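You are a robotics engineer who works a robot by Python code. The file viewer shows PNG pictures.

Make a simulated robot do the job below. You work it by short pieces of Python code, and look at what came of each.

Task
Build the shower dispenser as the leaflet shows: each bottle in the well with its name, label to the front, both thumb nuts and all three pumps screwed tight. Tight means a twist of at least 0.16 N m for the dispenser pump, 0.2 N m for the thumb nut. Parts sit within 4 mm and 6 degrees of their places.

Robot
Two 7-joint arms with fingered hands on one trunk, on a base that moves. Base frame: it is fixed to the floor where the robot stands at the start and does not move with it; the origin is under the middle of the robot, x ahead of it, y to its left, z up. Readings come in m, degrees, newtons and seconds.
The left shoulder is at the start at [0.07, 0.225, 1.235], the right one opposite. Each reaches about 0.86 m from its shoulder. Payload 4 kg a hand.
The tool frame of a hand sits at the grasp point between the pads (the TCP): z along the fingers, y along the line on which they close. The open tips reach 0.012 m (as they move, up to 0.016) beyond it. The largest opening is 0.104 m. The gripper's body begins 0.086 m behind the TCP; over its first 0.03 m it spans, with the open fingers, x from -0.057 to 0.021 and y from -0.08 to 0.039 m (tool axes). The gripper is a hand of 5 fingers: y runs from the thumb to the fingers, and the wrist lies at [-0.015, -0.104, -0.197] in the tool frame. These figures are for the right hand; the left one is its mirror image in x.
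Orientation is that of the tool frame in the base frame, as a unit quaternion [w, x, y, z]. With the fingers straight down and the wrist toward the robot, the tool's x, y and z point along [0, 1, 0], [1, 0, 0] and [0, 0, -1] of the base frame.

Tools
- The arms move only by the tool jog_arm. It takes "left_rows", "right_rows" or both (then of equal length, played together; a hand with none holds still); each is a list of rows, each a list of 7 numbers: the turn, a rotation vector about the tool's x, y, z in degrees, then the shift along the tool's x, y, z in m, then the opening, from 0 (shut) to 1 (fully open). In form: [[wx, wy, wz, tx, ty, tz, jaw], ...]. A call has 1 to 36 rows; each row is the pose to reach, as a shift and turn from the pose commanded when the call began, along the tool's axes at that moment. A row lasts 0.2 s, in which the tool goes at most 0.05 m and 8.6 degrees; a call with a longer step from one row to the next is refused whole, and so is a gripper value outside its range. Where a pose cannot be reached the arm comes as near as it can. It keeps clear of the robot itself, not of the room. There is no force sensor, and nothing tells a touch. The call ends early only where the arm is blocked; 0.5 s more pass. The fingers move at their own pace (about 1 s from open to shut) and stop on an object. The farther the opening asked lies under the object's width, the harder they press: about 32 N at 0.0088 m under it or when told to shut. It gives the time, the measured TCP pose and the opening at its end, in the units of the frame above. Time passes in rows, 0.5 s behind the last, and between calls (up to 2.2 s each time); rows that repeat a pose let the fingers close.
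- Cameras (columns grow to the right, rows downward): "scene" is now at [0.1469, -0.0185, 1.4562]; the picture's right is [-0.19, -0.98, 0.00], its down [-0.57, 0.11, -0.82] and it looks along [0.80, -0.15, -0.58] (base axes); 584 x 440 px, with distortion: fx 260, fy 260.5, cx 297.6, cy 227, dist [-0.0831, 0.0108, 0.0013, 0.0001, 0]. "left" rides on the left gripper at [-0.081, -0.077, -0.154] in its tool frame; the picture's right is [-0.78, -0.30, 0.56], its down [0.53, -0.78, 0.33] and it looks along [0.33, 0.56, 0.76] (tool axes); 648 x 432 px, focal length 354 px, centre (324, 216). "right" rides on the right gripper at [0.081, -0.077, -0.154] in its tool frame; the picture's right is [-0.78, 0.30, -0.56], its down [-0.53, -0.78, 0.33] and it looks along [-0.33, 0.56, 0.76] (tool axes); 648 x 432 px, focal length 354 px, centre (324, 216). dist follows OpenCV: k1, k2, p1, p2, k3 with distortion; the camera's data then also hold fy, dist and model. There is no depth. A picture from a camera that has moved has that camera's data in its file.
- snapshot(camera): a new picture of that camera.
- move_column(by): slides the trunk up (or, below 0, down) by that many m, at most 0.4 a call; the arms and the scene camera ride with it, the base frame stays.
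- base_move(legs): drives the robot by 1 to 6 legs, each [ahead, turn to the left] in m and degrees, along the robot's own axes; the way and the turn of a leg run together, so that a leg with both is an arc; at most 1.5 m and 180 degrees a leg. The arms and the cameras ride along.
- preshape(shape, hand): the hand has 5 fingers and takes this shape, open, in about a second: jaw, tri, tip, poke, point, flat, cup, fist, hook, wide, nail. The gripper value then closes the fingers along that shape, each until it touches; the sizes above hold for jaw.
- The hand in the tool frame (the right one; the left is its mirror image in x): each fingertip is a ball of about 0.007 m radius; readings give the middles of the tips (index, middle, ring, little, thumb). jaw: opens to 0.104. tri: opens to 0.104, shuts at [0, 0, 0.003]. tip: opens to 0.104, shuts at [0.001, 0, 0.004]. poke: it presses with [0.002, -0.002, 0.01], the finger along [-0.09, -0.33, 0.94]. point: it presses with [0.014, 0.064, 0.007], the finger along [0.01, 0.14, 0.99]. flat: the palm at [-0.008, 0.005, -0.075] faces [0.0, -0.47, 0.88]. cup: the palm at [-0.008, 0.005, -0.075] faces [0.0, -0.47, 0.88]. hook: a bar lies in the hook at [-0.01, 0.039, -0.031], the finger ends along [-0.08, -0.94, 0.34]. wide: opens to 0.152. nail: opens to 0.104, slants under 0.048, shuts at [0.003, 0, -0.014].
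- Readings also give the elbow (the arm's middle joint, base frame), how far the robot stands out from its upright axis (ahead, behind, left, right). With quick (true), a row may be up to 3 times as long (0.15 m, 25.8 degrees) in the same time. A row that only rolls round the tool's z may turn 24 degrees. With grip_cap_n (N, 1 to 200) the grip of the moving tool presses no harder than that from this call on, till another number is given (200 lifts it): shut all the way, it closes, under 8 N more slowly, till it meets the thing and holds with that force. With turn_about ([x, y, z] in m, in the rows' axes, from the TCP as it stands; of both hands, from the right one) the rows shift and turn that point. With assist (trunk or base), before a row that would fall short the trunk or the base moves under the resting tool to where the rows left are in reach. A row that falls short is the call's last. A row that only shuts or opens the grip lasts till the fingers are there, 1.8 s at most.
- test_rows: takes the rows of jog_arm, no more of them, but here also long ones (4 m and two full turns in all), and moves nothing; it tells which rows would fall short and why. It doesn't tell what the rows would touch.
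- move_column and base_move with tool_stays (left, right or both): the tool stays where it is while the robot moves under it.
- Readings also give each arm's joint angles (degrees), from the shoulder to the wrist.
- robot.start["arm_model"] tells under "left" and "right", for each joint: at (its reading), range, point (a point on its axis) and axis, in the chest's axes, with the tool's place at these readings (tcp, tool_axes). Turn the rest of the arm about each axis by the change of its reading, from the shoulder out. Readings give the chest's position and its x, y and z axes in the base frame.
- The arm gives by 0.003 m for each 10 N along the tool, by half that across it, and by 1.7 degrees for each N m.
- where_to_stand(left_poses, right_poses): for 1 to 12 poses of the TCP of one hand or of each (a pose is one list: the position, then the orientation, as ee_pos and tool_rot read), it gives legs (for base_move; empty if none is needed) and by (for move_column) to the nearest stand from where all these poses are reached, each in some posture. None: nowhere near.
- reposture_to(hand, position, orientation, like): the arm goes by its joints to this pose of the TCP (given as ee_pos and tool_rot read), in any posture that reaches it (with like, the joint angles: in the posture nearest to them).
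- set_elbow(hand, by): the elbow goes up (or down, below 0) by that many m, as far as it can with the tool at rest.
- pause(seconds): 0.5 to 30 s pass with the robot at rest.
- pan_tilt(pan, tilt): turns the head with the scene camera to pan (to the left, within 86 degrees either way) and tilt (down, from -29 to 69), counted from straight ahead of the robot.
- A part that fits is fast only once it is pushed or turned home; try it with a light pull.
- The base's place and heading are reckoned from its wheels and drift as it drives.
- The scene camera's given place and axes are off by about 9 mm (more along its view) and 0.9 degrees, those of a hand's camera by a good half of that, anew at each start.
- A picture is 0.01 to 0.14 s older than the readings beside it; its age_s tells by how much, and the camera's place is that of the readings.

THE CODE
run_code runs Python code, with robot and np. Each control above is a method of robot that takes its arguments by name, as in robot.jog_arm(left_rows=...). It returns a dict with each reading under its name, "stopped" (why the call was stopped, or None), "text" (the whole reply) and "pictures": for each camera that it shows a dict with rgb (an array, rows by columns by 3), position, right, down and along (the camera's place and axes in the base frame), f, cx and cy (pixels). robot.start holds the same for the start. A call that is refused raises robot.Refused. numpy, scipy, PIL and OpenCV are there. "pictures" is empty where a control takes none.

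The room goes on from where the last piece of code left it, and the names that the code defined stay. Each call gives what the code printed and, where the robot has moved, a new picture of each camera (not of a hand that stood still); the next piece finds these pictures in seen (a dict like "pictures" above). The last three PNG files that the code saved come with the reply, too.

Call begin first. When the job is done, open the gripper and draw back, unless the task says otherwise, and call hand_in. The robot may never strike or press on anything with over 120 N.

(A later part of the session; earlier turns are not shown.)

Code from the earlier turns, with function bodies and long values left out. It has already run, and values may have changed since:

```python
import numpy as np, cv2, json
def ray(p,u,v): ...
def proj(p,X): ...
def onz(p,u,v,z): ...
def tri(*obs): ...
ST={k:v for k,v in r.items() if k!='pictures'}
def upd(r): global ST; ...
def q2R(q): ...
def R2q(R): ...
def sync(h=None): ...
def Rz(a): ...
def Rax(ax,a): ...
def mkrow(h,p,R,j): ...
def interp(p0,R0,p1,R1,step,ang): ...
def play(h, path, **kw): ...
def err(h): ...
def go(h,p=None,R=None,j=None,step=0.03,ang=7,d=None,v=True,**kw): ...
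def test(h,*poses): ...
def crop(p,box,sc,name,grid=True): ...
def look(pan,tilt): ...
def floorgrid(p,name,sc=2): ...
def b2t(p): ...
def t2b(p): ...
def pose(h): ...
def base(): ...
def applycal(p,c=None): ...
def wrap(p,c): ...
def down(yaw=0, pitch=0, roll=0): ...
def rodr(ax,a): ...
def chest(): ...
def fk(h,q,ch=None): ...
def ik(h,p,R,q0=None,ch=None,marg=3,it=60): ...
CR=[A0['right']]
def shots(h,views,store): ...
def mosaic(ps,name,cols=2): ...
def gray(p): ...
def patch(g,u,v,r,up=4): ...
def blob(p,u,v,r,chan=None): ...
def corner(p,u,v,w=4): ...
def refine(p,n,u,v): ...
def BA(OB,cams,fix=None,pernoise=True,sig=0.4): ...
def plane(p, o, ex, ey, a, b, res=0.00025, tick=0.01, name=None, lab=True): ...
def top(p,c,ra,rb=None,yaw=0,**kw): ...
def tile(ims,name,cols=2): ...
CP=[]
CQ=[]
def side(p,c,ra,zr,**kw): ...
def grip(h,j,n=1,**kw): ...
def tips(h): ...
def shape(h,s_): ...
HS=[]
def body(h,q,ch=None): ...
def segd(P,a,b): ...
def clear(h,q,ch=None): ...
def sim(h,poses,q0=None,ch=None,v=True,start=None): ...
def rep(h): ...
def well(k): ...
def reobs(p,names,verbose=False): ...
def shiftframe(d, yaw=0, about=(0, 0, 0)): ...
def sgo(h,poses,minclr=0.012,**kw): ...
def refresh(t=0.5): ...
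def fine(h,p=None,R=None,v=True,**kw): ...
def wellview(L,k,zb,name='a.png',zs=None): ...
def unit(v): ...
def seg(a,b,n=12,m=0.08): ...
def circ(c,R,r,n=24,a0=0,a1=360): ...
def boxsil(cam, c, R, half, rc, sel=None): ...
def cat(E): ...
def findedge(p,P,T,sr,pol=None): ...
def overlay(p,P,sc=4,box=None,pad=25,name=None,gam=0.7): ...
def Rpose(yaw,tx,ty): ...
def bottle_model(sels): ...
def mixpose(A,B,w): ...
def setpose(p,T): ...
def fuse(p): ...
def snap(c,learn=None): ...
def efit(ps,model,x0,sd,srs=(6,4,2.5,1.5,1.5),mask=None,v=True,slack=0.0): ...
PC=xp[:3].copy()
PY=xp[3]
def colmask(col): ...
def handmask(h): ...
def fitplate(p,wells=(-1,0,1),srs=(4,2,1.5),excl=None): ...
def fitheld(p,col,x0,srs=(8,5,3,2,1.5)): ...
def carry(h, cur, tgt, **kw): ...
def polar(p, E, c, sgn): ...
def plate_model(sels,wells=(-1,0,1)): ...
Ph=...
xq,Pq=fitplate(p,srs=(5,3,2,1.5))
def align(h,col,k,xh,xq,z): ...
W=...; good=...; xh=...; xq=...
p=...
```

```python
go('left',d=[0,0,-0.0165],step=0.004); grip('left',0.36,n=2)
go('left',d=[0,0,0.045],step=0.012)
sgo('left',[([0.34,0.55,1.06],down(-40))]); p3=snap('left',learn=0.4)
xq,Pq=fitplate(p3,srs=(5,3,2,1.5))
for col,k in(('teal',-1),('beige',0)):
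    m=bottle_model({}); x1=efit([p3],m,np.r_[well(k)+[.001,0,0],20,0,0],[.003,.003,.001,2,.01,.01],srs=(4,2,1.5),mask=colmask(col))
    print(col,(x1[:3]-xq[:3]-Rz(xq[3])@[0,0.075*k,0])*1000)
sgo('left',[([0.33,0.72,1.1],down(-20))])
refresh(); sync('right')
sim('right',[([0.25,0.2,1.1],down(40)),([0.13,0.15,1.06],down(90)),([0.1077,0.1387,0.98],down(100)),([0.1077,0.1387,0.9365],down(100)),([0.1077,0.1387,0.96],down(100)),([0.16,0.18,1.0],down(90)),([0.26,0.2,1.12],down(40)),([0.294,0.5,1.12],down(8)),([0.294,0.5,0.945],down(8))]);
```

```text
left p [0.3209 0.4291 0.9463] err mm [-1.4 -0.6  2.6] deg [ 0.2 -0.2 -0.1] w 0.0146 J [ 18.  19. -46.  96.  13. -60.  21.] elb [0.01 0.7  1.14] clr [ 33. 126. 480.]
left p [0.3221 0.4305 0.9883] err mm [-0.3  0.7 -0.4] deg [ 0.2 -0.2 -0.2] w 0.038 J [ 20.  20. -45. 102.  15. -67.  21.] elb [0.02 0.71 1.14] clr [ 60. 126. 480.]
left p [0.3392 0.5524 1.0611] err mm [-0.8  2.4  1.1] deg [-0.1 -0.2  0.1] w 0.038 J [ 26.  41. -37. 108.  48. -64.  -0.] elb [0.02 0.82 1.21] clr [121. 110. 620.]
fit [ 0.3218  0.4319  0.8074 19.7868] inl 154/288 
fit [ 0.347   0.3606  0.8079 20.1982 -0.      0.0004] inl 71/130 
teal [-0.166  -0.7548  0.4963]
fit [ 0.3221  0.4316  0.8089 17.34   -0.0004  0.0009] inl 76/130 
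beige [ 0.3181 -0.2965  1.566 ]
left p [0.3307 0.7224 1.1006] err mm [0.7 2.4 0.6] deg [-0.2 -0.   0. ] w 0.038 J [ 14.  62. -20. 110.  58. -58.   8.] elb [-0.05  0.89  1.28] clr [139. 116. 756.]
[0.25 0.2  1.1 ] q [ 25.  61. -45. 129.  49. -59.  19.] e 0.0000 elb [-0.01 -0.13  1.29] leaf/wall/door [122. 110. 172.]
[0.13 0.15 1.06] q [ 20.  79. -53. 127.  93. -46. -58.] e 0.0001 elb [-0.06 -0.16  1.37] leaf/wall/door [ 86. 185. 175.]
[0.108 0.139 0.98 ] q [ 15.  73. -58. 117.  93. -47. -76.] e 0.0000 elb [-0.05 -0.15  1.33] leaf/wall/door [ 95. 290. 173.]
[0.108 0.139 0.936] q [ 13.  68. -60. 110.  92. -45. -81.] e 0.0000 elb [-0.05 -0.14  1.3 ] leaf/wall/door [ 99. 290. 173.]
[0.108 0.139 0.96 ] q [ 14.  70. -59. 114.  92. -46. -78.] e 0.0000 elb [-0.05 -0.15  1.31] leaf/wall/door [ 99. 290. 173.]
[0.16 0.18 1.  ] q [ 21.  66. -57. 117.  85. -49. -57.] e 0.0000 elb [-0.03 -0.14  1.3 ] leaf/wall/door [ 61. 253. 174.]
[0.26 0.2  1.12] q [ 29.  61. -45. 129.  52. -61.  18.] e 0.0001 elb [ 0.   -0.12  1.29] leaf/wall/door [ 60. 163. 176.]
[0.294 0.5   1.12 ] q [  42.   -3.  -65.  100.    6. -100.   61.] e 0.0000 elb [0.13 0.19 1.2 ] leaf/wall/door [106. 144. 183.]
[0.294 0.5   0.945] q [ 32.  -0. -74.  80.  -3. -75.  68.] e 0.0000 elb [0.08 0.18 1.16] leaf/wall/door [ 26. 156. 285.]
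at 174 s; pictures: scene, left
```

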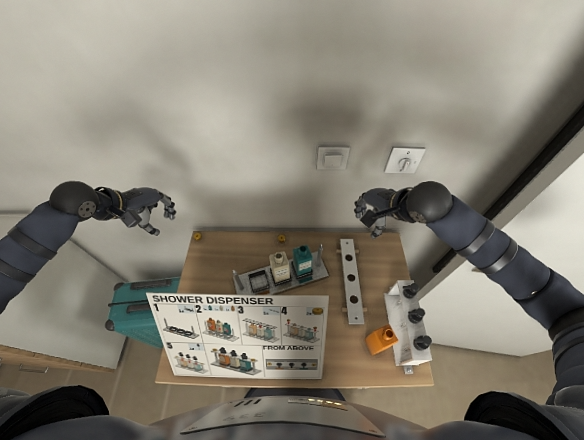

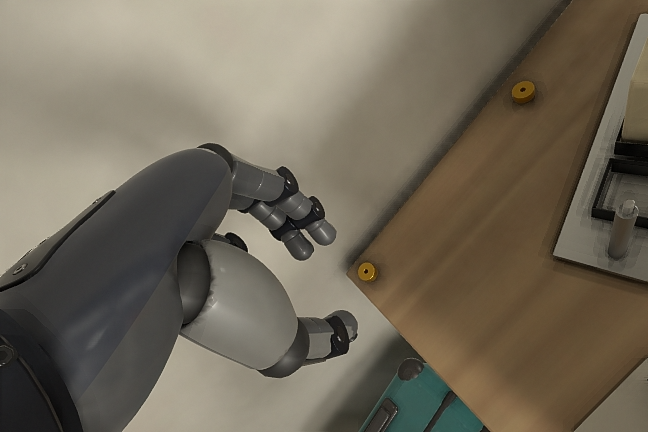

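```python
sgo('right',[([0.25,0.2,1.1],down(40)),([0.13,0.15,1.06],down(90)),([0.1077,0.1387,1.0],down(100))],step=0.025,ang=6); p=snap('right',learn=0.7)
go('right',[0.1077,0.1387,0.975],down(100),j=0.4,step=0.012); p=snap('right',learn=0.4)
m=bottle_model({}); hm=handmask('right')
xo=efit([p],m,[0.1077,0.1387,0.8,111.9,0,0],[.003,.003,.0005,1,.01,.01],srs=(5,3,2,1.5),mask=hm)
overlay(p,m(xo,p)[0],4,name='a.png')
```

```text
right p [0.2506 0.2015 1.0997] err mm [ 0.6  1.5 -0.3] deg [-0.1  0.   0. ] w 0.0507 J [ 25.  61. -45. 130.  48. -59.  19.] elb [-0.01 -0.12  1.28] clr [120. 173. 191.]
right p [0.1295 0.1523 1.0601] err mm [-0.5  2.3  0.1] deg [ 0.2 -0.1 -0.3] w 0.0507 J [ 19.  79. -52. 128.  93. -46. -58.] elb [-0.06 -0.17  1.36] clr [ 94. 286. 176.]
right p [0.106 0.14  0.999] err mm [-1.7  1.3 -1. ] deg [0.4 0.1 0. ] w 0.0507 J [ 14.  74. -56. 120.  94. -48. -75.] elb [-0.06 -0.16  1.34] clr [101. 294. 174.]
right p [0.1086 0.1393 0.9749] err mm [ 0.9  0.6 -0.1] deg [-0.2  0.   0. ] w 0.0391 J [ 14.  72. -57. 116.  92. -47. -76.] elb [-0.05 -0.15  1.32] clr [100. 291. 173.]
fit [  0.1061   0.1384   0.7996 112.1679   0.0003  -0.0009] inl 116/130
at 180 s; pictures: scene, right, a.png
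```

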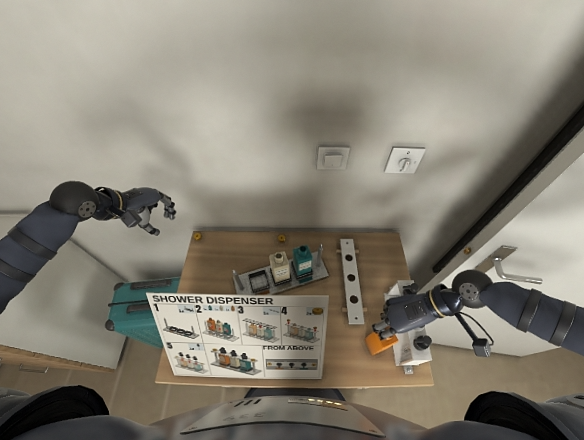

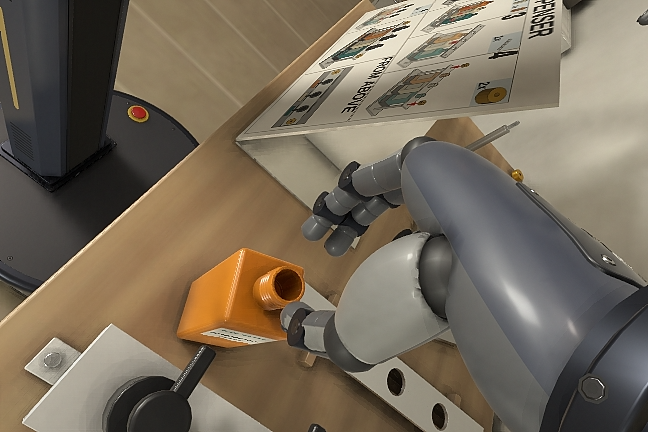

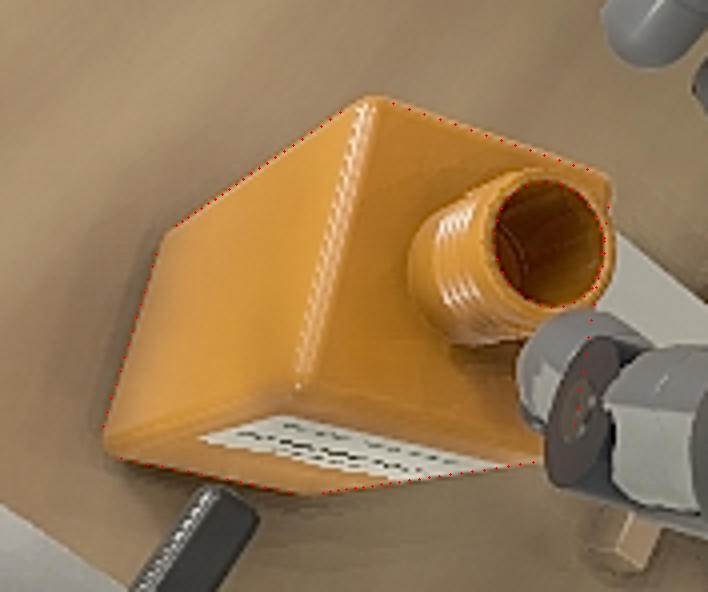

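```python
go('right',[xo[0]+0.0003,xo[1],0.9365],step=0.01)
grip('right',0,n=3,grip_cap_n=20); print(tips('right')*1000)
go('right',d=[0,0,0.03],step=0.008); p=snap('right'); T=p['T']
xh,Ph=fitheld(p,'orange',np.r_[xo[:2],0.83,112,0,0]); overlay(p,Ph,3,name='b.png')
assert abs(xh[2]-0.83)<0.004 and ST['right_width']>0.008
W=well(1)
sgo('right',[([0.16,0.18,1.02],down(90)),([0.27,0.2,1.12],down(40)),([0.31,0.3,1.12],down(25)),([W[0]+0.001,W[1],1.12],down(8)),([W[0]+0.001,W[1],0.99],down(8))],step=0.02,ang=5)
refresh(1); La=snap('right',learn=0.4); T=La['T']
xh,Ph=fitheld(La,'orange',np.r_[T[0][:2],T[0][2]-0.1365,xh[3]-92,0,0])
xq,Pq=fitplate(La,srs=(5,3,2,1.5))
overlay(La,np.vstack([Ph,Pq]),3.5,box=(48,120,368,432),name='a.png')
```

```text
right p [0.1061 0.1381 0.9347] err mm [-0.2 -0.3 -1.8] deg [-0.1 -0.1  0. ] w 0.0417 J [ 12.  68. -58. 110.  91. -46. -80.] elb [-0.06 -0.14  1.3 ] clr [100. 294. 174.]
[[  9.3  11.4   3.9]
 [ -9.2  15.6   3.4]
 [-25.1  -8.2 -59.5]
 [-36.2  -6.7 -64.8]
 [ -0.2 -15.1   2.8]]
right p [0.1059 0.1404 0.9661] err mm [-0.5  2.  -0.4] deg [-0.2 -0.3  0. ] w 0.0128 J [ 13.  71. -57. 115.  91. -47. -77.] elb [-0.06 -0.15  1.32] clr [ 99. 293. 175.]
fit [  0.1069   0.1383   0.8295 116.1738  -0.3878   0.5084] inl 77/130 
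right p [0.1593 0.1816 1.0194] err mm [-0.7  1.6 -0.6] deg [0.  0.3 0. ] w 0.0127 J [ 22.  67. -55. 119.  86. -50. -55.] elb [-0.03 -0.14  1.3 ] clr [ 60. 256. 176.]
right p [0.269  0.2009 1.1207] err mm [-1.   0.9  0.7] deg [-0.1 -0.2  0. ] w 0.0126 J [ 30.  60. -45. 127.  53. -62.  17.] elb [ 0.01 -0.12  1.29] clr [141. 155. 178.]
right p [0.3084 0.2996 1.1207] err mm [-1.6 -0.4  0.7] deg [-0.4 -0.1 -0. ] w 0.0119 J [ 37.  34. -51. 121.  30. -82.  37.] elb [ 0.08 -0.02  1.22] clr [137. 105. 177.]
right p [0.2963 0.5038 1.1191] err mm [ 1.   1.4 -0.9] deg [-0.  -0.1  0.2] w 0.0129 J [  44.   -3.  -66.   99.    7. -100.   62.] elb [0.14 0.19 1.2 ] clr [118. 155. 282.]
right p [0.295  0.5031 0.9896] err mm [-0.4  0.7 -0.4] deg [-0.  -0.1  0.2] w 0.0129 J [ 38.   1. -76.  86.   3. -81.  70.] elb [0.11 0.17 1.18] clr [ 58. 155. 280.]
fit [ 0.2968  0.5001  0.8521 23.4569 -0.4192 -0.7238] inl 56/130 
fit [ 0.3198  0.4336  0.808  19.8098] inl 111/288
at 196 s; pictures: scene, right, b.png, a.png
```

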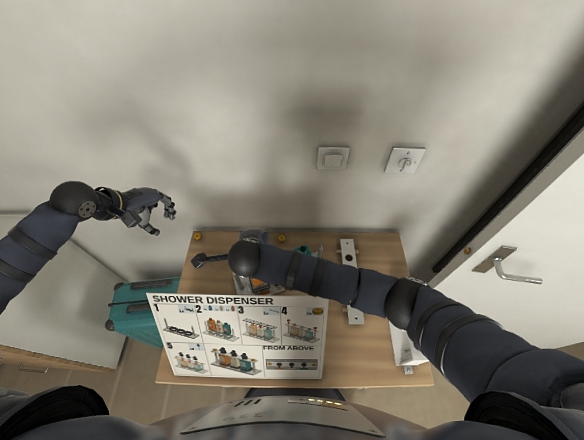

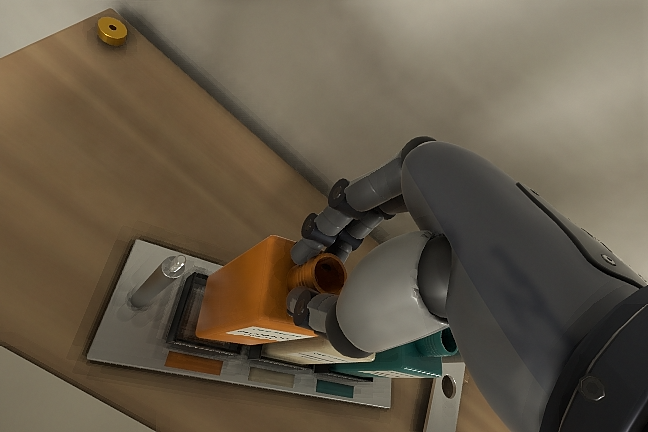

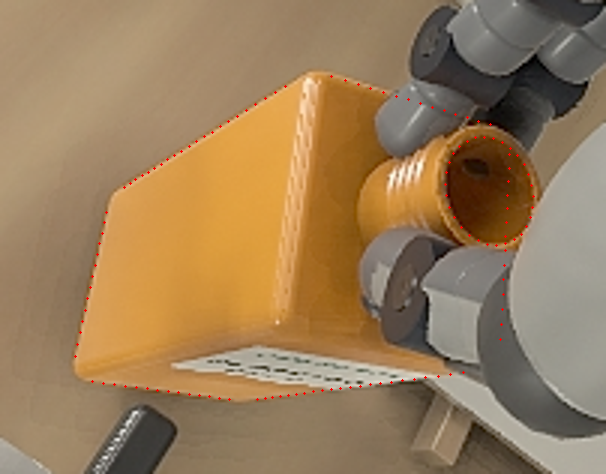

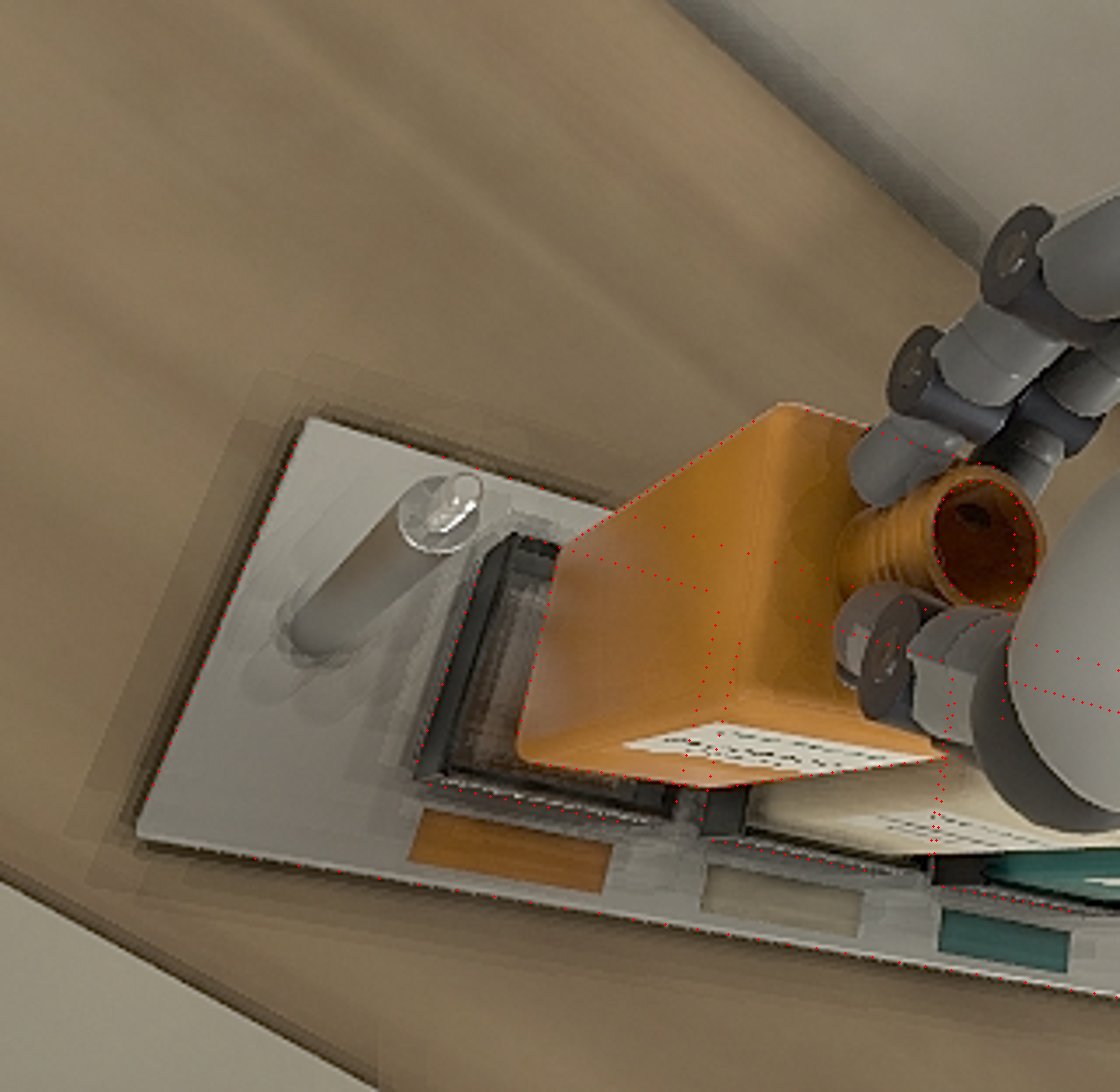

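```python
_fh=fitheld
def fitheld(p,col,x0,srs=(8,5,3,2,1.5)):
    m=bottle_model({}); hm=handmask(p['cam']); cm=colmask(col) if col!='orange' else (lambda p,q: True)
    x=efit([p],m,x0,[.006,.006,.0015,5,4,4],srs=srs,mask=lambda p,q: hm(p,q)&cm(p,q)); return x,m(x,p)[0]
for it in range(4):
    xh,xq,W=align('right','orange',1,xh,xq,0.840)
    good=np.linalg.norm(xh[:2]-W[:2])<0.0014 and abs(xh[3]-xq[3])<1.5
    if good: break
if good:
    go('right',d=np.r_[(W[:2]-xh[:2])*0.7,-0.016],step=0.005); p=snap('right'); crop(p,(48,170,368,432),3,'b.png')
```

```text
right p [0.2947 0.5059 0.978 ] err mm [0.1 0.2 0.4] deg [-0.  -0.2  0.1] w 0.0137 J [ 37.  -1. -76.  83.   1. -81.  73.] elb [0.1  0.18 1.17] clr [ 49. 156. 292.]
fit [ 0.2948  0.5041  0.8396 19.7877  0.0564  0.016 ] inl 87/130 
fit [ 0.3193  0.4331  0.8075 19.8815] inl 107/288 
now foot - well mm [1.  0.5] z 0.8396 yaw -0.1 tilt [0.1 0. ]
right p [0.2932 0.5051 0.9626] err mm [-0.8 -0.3  0.9] deg [-0.  -0.1  0. ] w 0.0138 J [ 36.  -1. -77.  81.  -0. -79.  74.] elb [0.1  0.18 1.17] clr [ 37. 158. 294.]
at 199 s; pictures: scene, right, a.png, b.png
```

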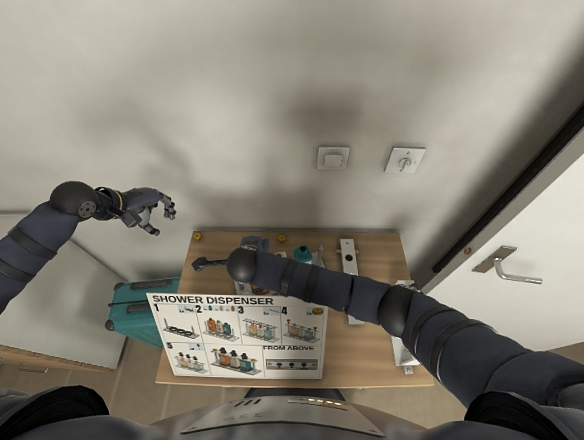

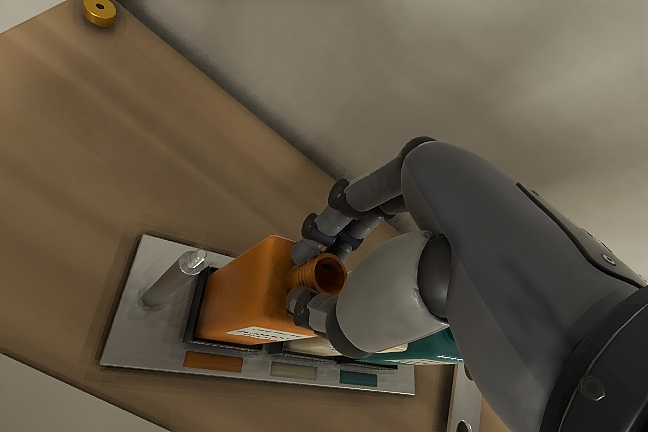

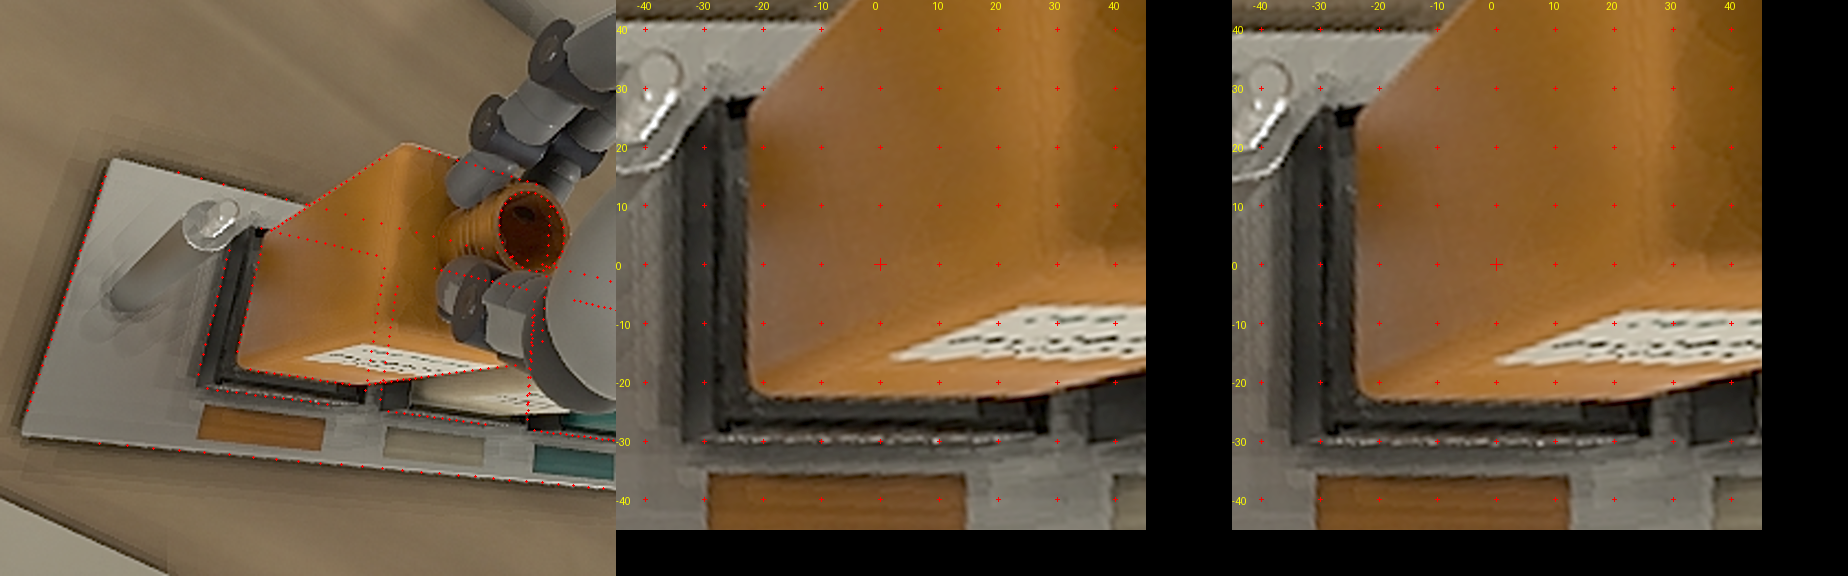

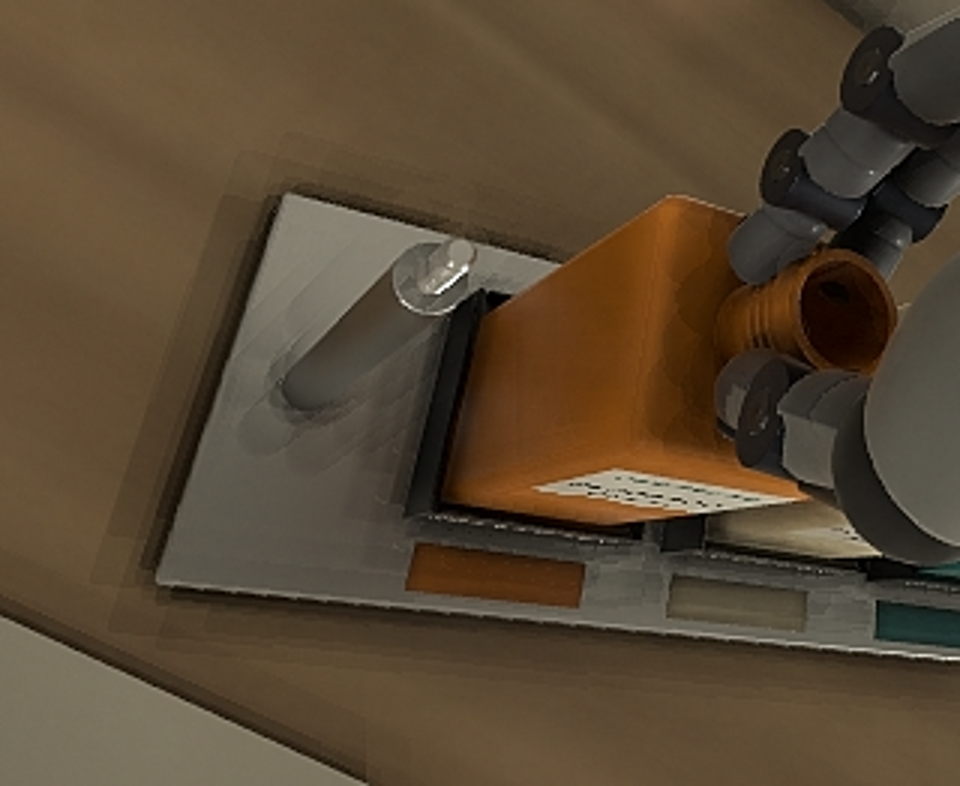

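```python
go('right',d=[0,0,-0.016],step=0.004); grip('right',0.36,n=2)
go('right',d=[0,0,0.045],step=0.012)
NV=[]
for pp,R in[([0.31,0.46,1.03],down(10)),([0.33,0.36,1.03],down(25)),([0.36,0.28,1.02],down(25)),([0.36,0.22,1.02],down(50)),([0.315,0.195,0.98],down(70))]:
    sgo('right',[(pp,R)],step=0.02,ang=6); NV.append(snap('right',learn=0.4))
mosaic(NV[:4],'a.png')
```

```text
right p [0.2951 0.5057 0.9471] err mm [1.  0.3 1.4] deg [ 0.  -0.2 -0. ] w 0.013 J [ 36.  -1. -78.  78.  -0. -76.  75.] elb [0.1  0.18 1.17] clr [ 31. 156. 296.]
right p [0.294  0.5052 0.9908] err mm [-0.1 -0.2  0.1] deg [ 0.  -0.2  0. ] w 0.0375 J [ 38.  -1. -76.  85.   1. -83.  73.] elb [0.11 0.18 1.18] clr [ 57. 157. 289.]
right p [0.3084 0.4602 1.0289] err mm [-1.6  0.2 -1.1] deg [ 0.1  0.3 -0.2] w 0.0375 J [ 41.   8. -73.  96.   8. -84.  65.] elb [0.12 0.13 1.19] clr [ 88. 141. 238.]
right p [0.33   0.3613 1.0293] err mm [ 0.   1.3 -0.7] deg [-0.2  0.  -0.3] w 0.0375 J [ 43.  28. -71. 104.  22. -68.  48.] elb [0.11 0.02 1.22] clr [110. 107. 167.]
right p [0.3598 0.2814 1.0214] err mm [-0.2  1.4  1.4] deg [-0.1  0.  -0.2] w 0.0375 J [ 44.  38. -69. 102.  30. -58.  41.] elb [ 0.1  -0.03  1.24] clr [117.  71. 158.]
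right p [0.361  0.2206 1.0206] err mm [1.  0.6 0.6] deg [ 0.  -0.2 -0. ] w 0.0375 J [ 50.  49. -74.  97.  65. -41.  -4.] elb [ 0.09 -0.08  1.29] clr [140.  79. 122.]
right p [0.3162 0.1944 0.9797] err mm [ 1.2 -0.6 -0.3] deg [-0.2 -0.2  0.1] w 0.0375 J [ 47.  52. -76.  92.  88. -40. -43.] elb [ 0.07 -0.09  1.29] clr [155. 127. 113.]
at 211 s; pictures: scene, right, a.png
```

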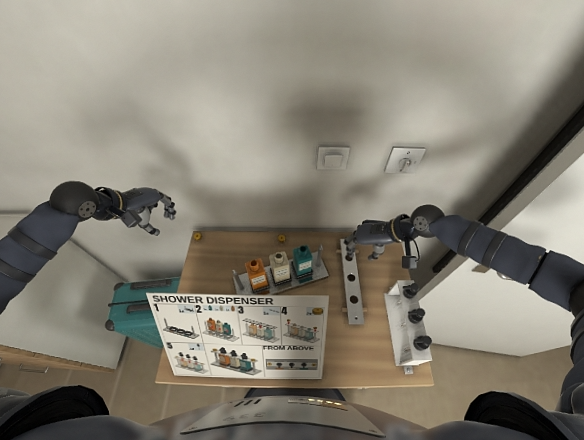

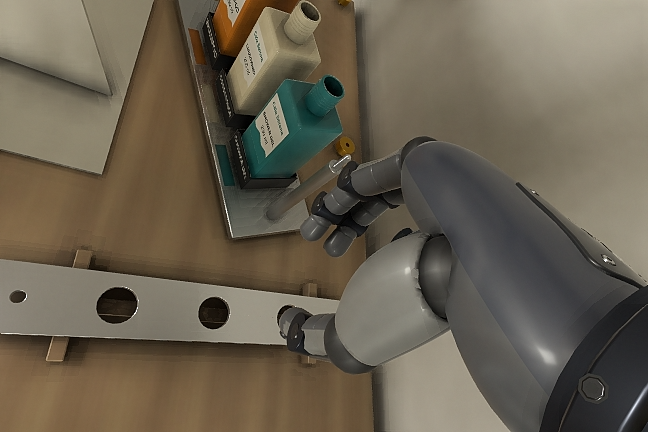

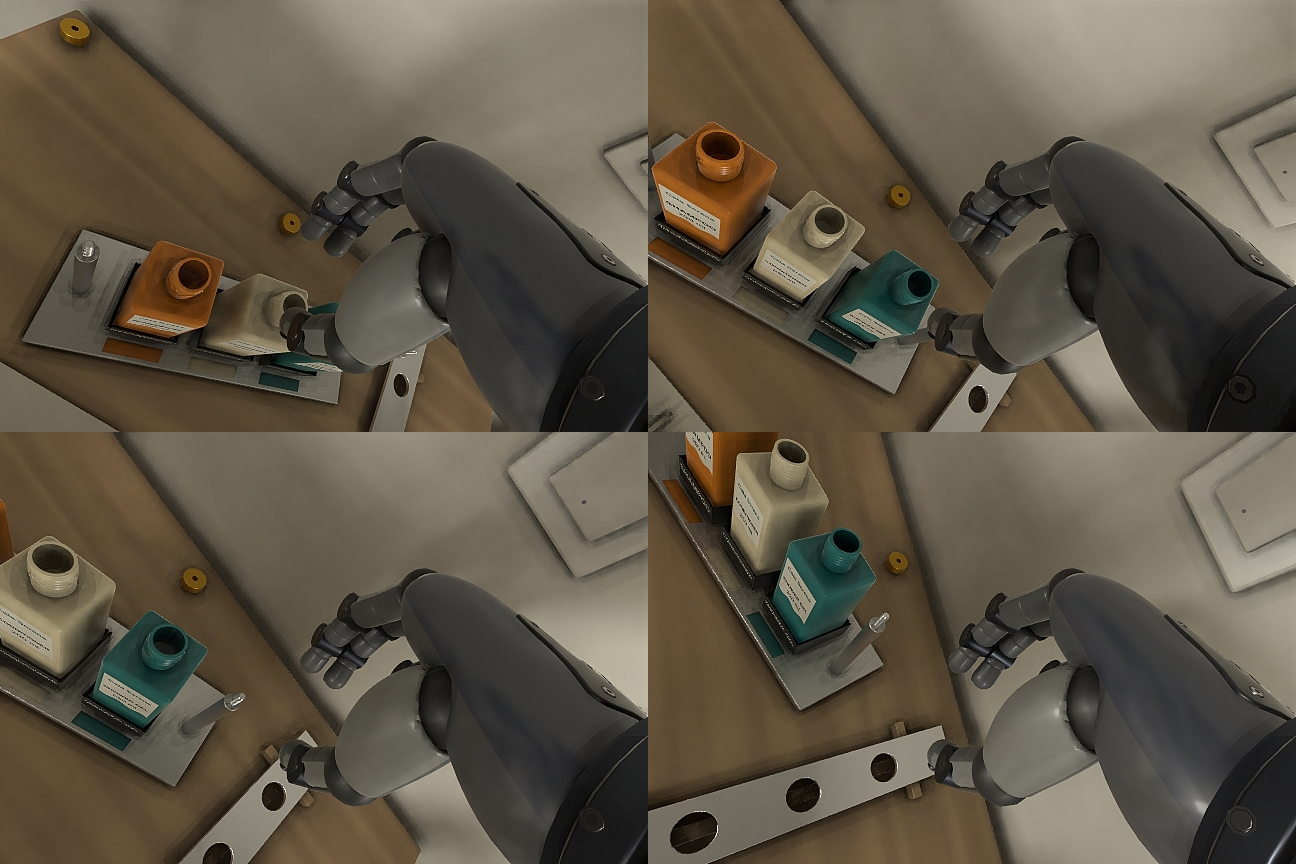

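```python
BR=dict(hl=0.155,hw=0.025,rb=0.014,rs=0.004,sp=0.135)
def bar_model(x,p):
    # x: centre of the top face, yaw of the long axis, tilt X, tilt Y [,hl,hw,rb,rs,sp]
    R=Rpose(*x[3:6]); hl,hw,rb,rs,sp=x[6:11] if len(x)>6 else [BR[k] for k in('hl','hw','rb','rs','sp')]
    c=x[:3]; f=lambda a,b: c+R@[a,b,0]
    E=[seg(f(-hl,s_*hw),f(hl,s_*hw),50,0.02) for s_ in(-1,1)]+[seg(f(s_*hl,-hw),f(s_*hl,hw),14) for s_ in(-1,1)]
    pol=[polar(p,E,c,-1)]
    for a,r_,n in[(-sp,rs,12),(-0.075,rb,28),(0,rb,28),(0.075,rb,28),(sp,rs,12)]:
        e=circ(f(a,0),R,r_,n); E.append(e); pol.append(polar(p,[e],f(a,0),1))
    return (*cat(E),np.concatenate(pol))
ps=[CR[2],CR[3],CR[4],CR[7],CR[9],CR[11],CR[12]]
xbar=efit(ps,bar_model,[0.3147,0.1953,0.8175,1.0,0,0,0.155,0.025,0.014,0.004,0.135],[.003,.003,.002,1,.3,.3,.004,.003,.002,.001,.002],srs=(4,2.5,1.5,1.5),slack=0.0007)
o1=overlay(ps[-1],bar_model(xbar,ps[-1])[0]+efit.off[-1],3.5)
BR.update(dict(zip(('hl','hw','rb','rs','sp'),xbar[6:])))
xb2=efit(NV[3:],bar_model,xbar[:6],[.003,.003,.002,1,.3,.3],srs=(4,2.5,1.5,1.5),slack=0.0007,mask=handmask('right'))
o1.save('a.png')
def post(k): return PC+Rz(PY)@np.array([0,0.135*k,0])
tile([side(p,post(-1),0.025,(0.91,0.97),res=0.0001,tick=0.005) for p in(NV[3],NV[4],CP[1])]+[plane(p,[0.3147,0.1953-s_*BR['hw'],0],[1,0,0],[0,0,1],(-0.025,0.025),(0.79,0.83),res=0.0001,tick=0.005) for p,s_ in((NV[3],1),(CQ[2],1),(HS[0][1],-1))],'b.png',3)
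```

```text
fit [ 0.3152  0.195   0.8163  1.1343 -0.077  -0.2473  0.1521  0.0243  0.0134  0.0037  0.1348] inl 1473/1652 slack 0.7
fit [ 0.3141  0.1957  0.8158  0.8169 -0.0792 -0.1282] inl 296/472 slack 0.3
at 211 s; pictures: a.png, b.png
```

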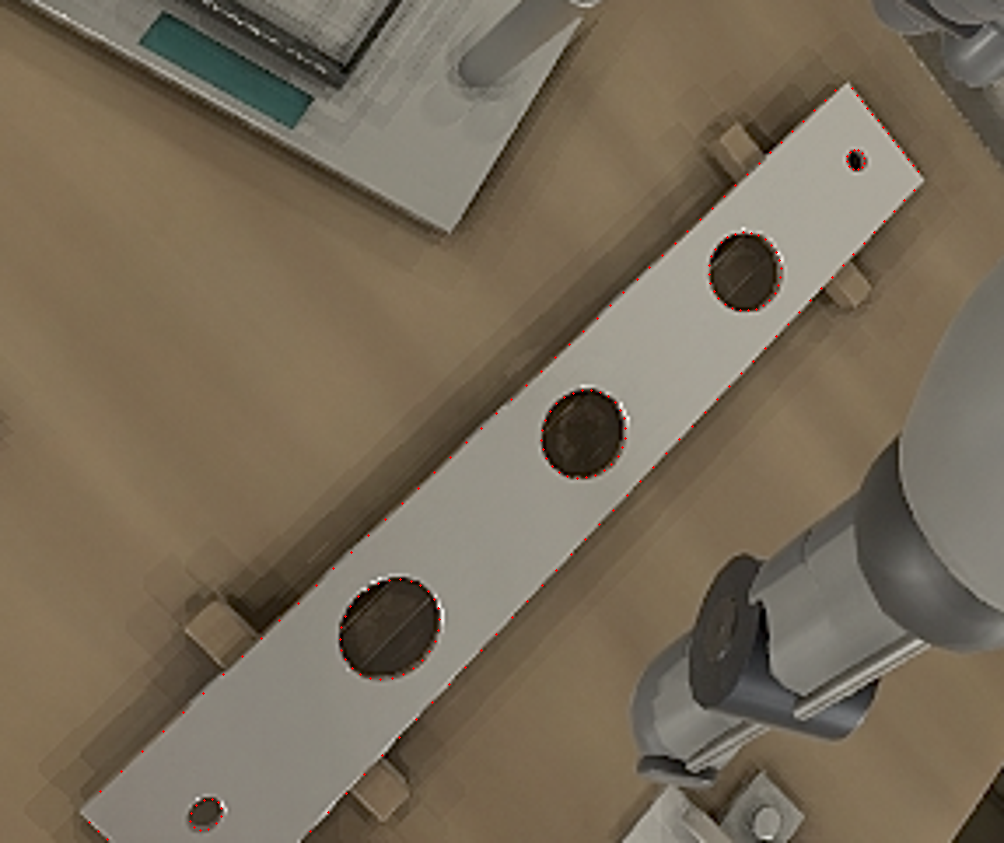

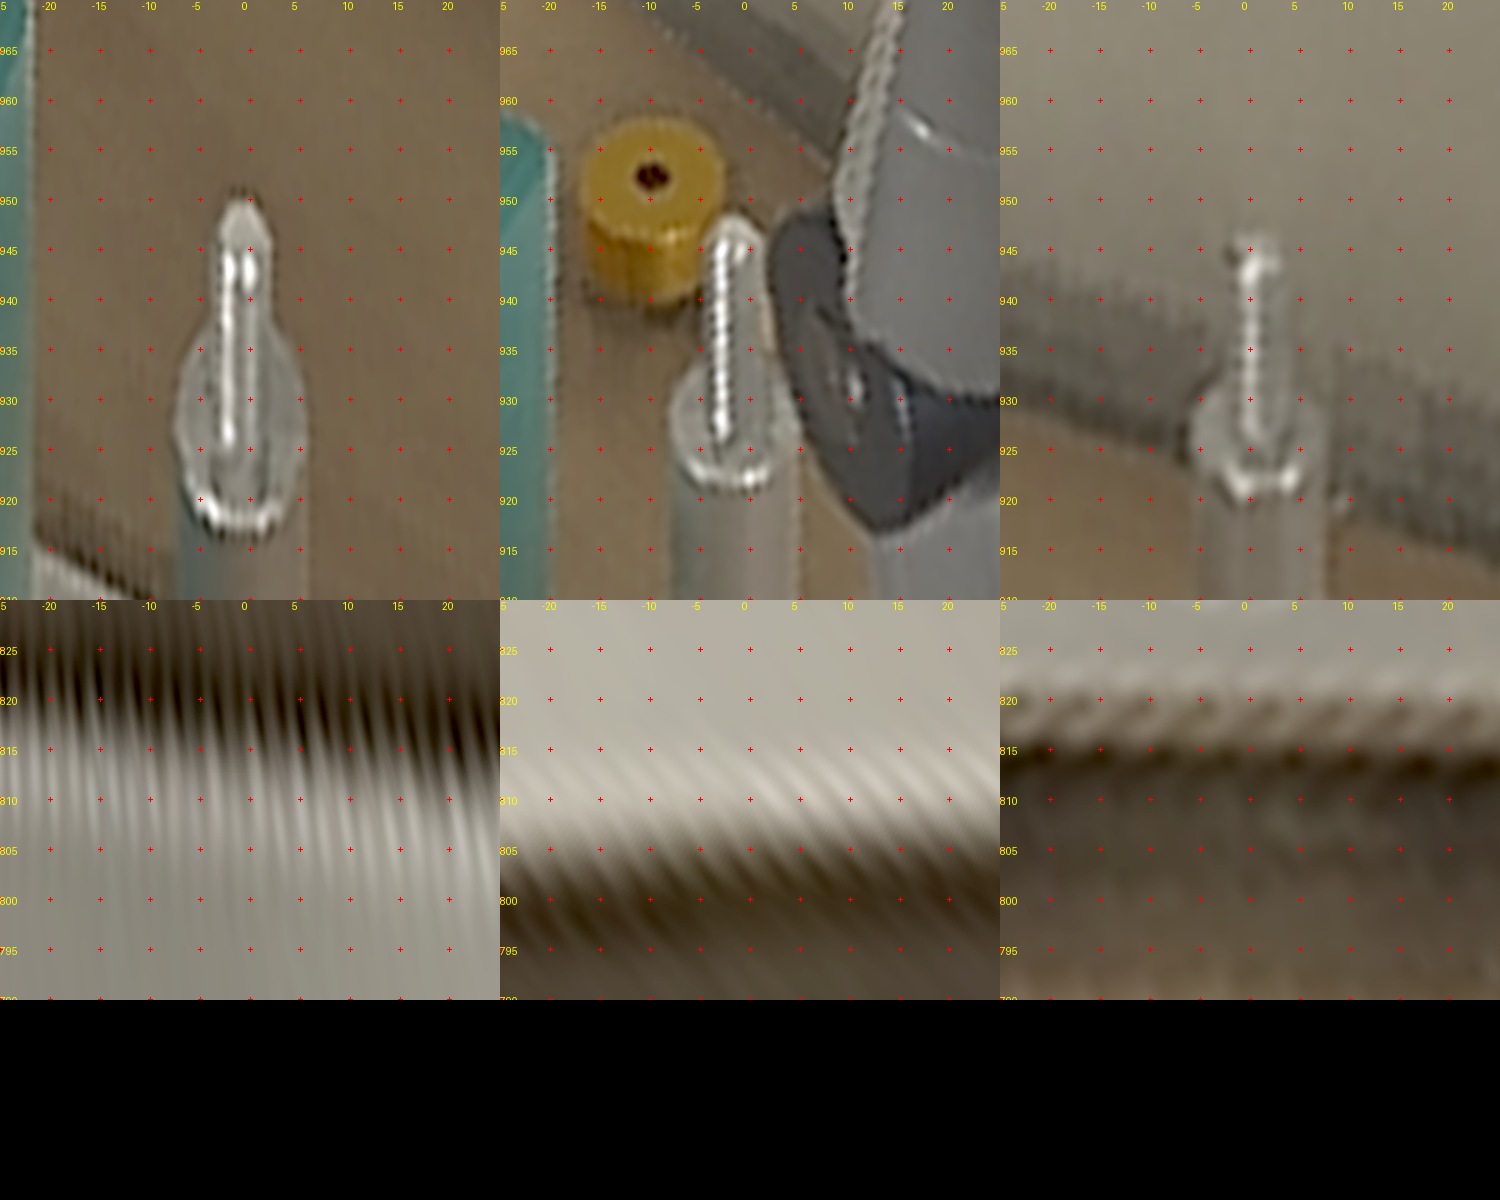

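```python
sgo('left',[([0.36,0.6,1.12],down(-60,10)),([0.34,0.50,1.12],down(-85,22))])
r=upd(robot.move_column(by=-0.0)) if False else None
sgo('right',[([0.3145,0.1955,0.93],down(91))],step=0.015,ang=5); Rp=snap('right',learn=0.4); L=snap('left'); S=snap('scene')
T=Rp['T']; cc=Rp['position']
def boxpts(c,R,lo,hi):
    E=[]
    for k in range(3):
        i,j=[a for a in range(3) if a!=k]
        for a in(lo[i],hi[i]):
            for b in(lo[j],hi[j]):
                u=np.zeros(3);u[i]=a;u[j]=b;v=u.copy();u[k]=lo[k];v[k]=hi[k];E.append(seg(c+R@u,c+R@v,8,0))
    return cat(E)[0]
Rc=np.stack([Rp['right'],Rp['down'],Rp['along']],1)
B=boxpts(cc,Rc,[-.02,-.02,-.025],[.02,.02,0])
tile([overlay(L,B,6,pad=35),overlay(S,B,8,pad=30)],'a.png')
sim('right',[([0.3145,0.1955,0.818],down(91)),([0.3145,0.1955,0.818],Rax([0,1,0],6)@down(91))]);
```

```text
left p [0.3595 0.6007 1.1198] err mm [-0.5  0.7 -0.2] deg [0.1 0.1 0.1] w 0.038 J [ 29.  49. -29. 100.  83. -62. -38.] elb [0.02 0.85 1.24] clr [168.  98. 662.]
left p [0.3409 0.4997 1.1192] err mm [ 0.9 -0.3 -0.8] deg [-0.2 -0.1  0.1] w 0.038 J [ 32.  36. -32.  91.  97. -71. -63.] elb [0.06 0.79 1.21] clr [118. 116. 564.]
right p [0.3134 0.195  0.9303] err mm [-1.1 -0.5  0.3] deg [0.1 0.  0.3] w 0.0375 J [ 45.  43. -75.  75. 102. -52. -78.] elb [ 0.09 -0.05  1.26] clr [158.  98. 109.]
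[0.314 0.196 0.818] q [ 39.  28. -72.  47. 108. -50. -99.] e 0.0001 elb [0.1  0.02 1.2 ] leaf/wall/door [167. 104. 115.]
[0.314 0.196 0.818] q [  41.   23.  -72.   37.  110.  -58. -100.] e 0.0001 elb [0.11 0.04 1.21] leaf/wall/door [193. 118. 141.]
at 216 s; pictures: scene, right, left, a.png
```

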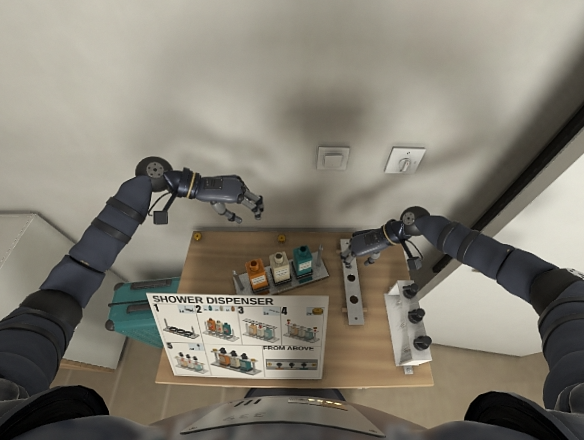

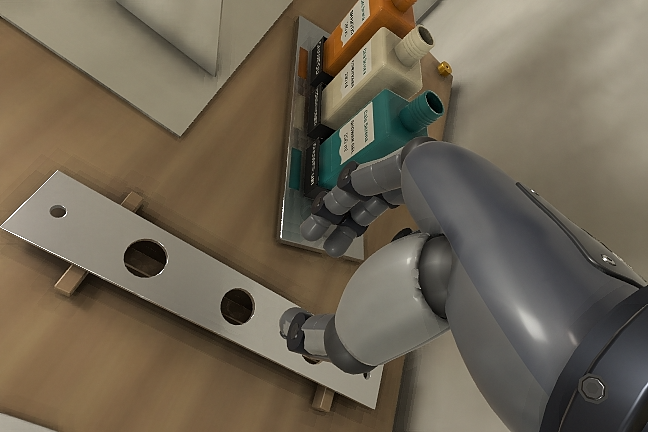

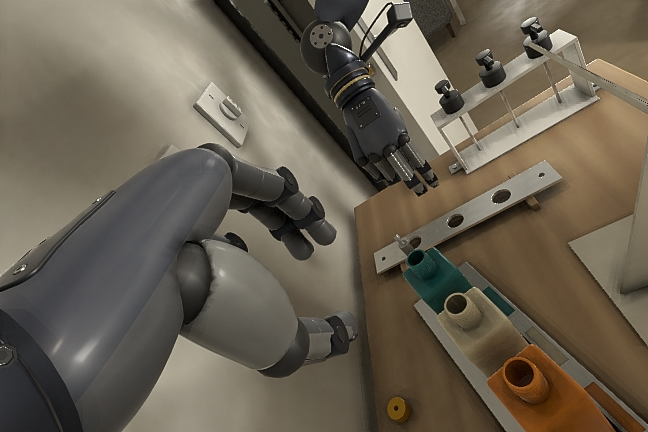

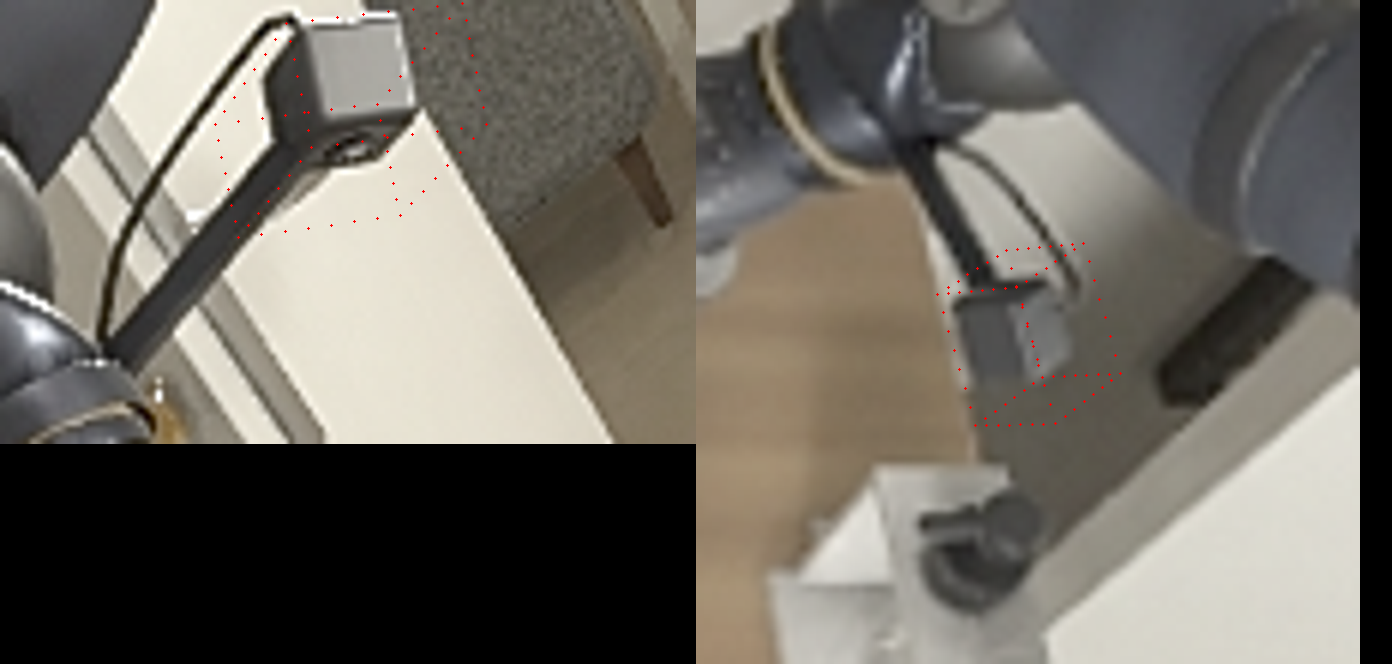

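```python
hm=handmask('right')
xb2=efit([Rp],bar_model,xb2,[.003,.003,.0007,1,.05,.05],srs=(4,2.5,1.5,1.5),mask=hm)
go('right',[xb2[0],xb2[1],0.86],down(90+xb2[3]),j=0.62,step=0.015); Rp=snap('right',learn=0.4)
xb3=efit([Rp],bar_model,xb2,[.003,.003,.001,1,.05,.05],srs=(4,2.5,1.5,1.5),mask=hm)
go('right',[xb3[0],xb3[1],0.83],down(90+xb3[3]),step=0.01); Rp=snap('right',learn=0.3)
xb3=efit([Rp],bar_model,xb3,[.003,.003,.002,1,.05,.05],srs=(4,2.5,1.5,1.5),mask=hm)
L=snap('left')
tile([overlay(Rp,bar_model(xb3,Rp)[0],2,box=(0,100,450,432)),crop(L,(330,60,600,290),3,None)],'a.png')
```

```text
fit [ 0.3142  0.1955  0.8167  0.7315 -0.0778 -0.1375] inl 164/236 
right p [0.3127 0.1958 0.8595] err mm [-1.6  0.3 -0.5] deg [ 0.1  0.  -0. ] w 0.0639 J [ 41.  35. -75.  60. 106. -49. -90.] elb [ 0.09 -0.02  1.22] clr [180. 122. 122.]
fit [ 0.3149  0.1946  0.8168  0.8833 -0.0735 -0.1445] inl 113/236 
right p [0.3155 0.1944 0.8296] err mm [ 0.6 -0.2 -0.4] deg [ 0.1  0.  -0.2] w 0.0639 J [ 39.  31. -73.  51. 108. -50. -96.] elb [0.1  0.   1.21] clr [187. 136. 131.]
fit [ 0.3144  0.1947  0.8162  0.7729 -0.0679 -0.1504] inl 82/236
at 219 s; pictures: scene, right, a.png
```

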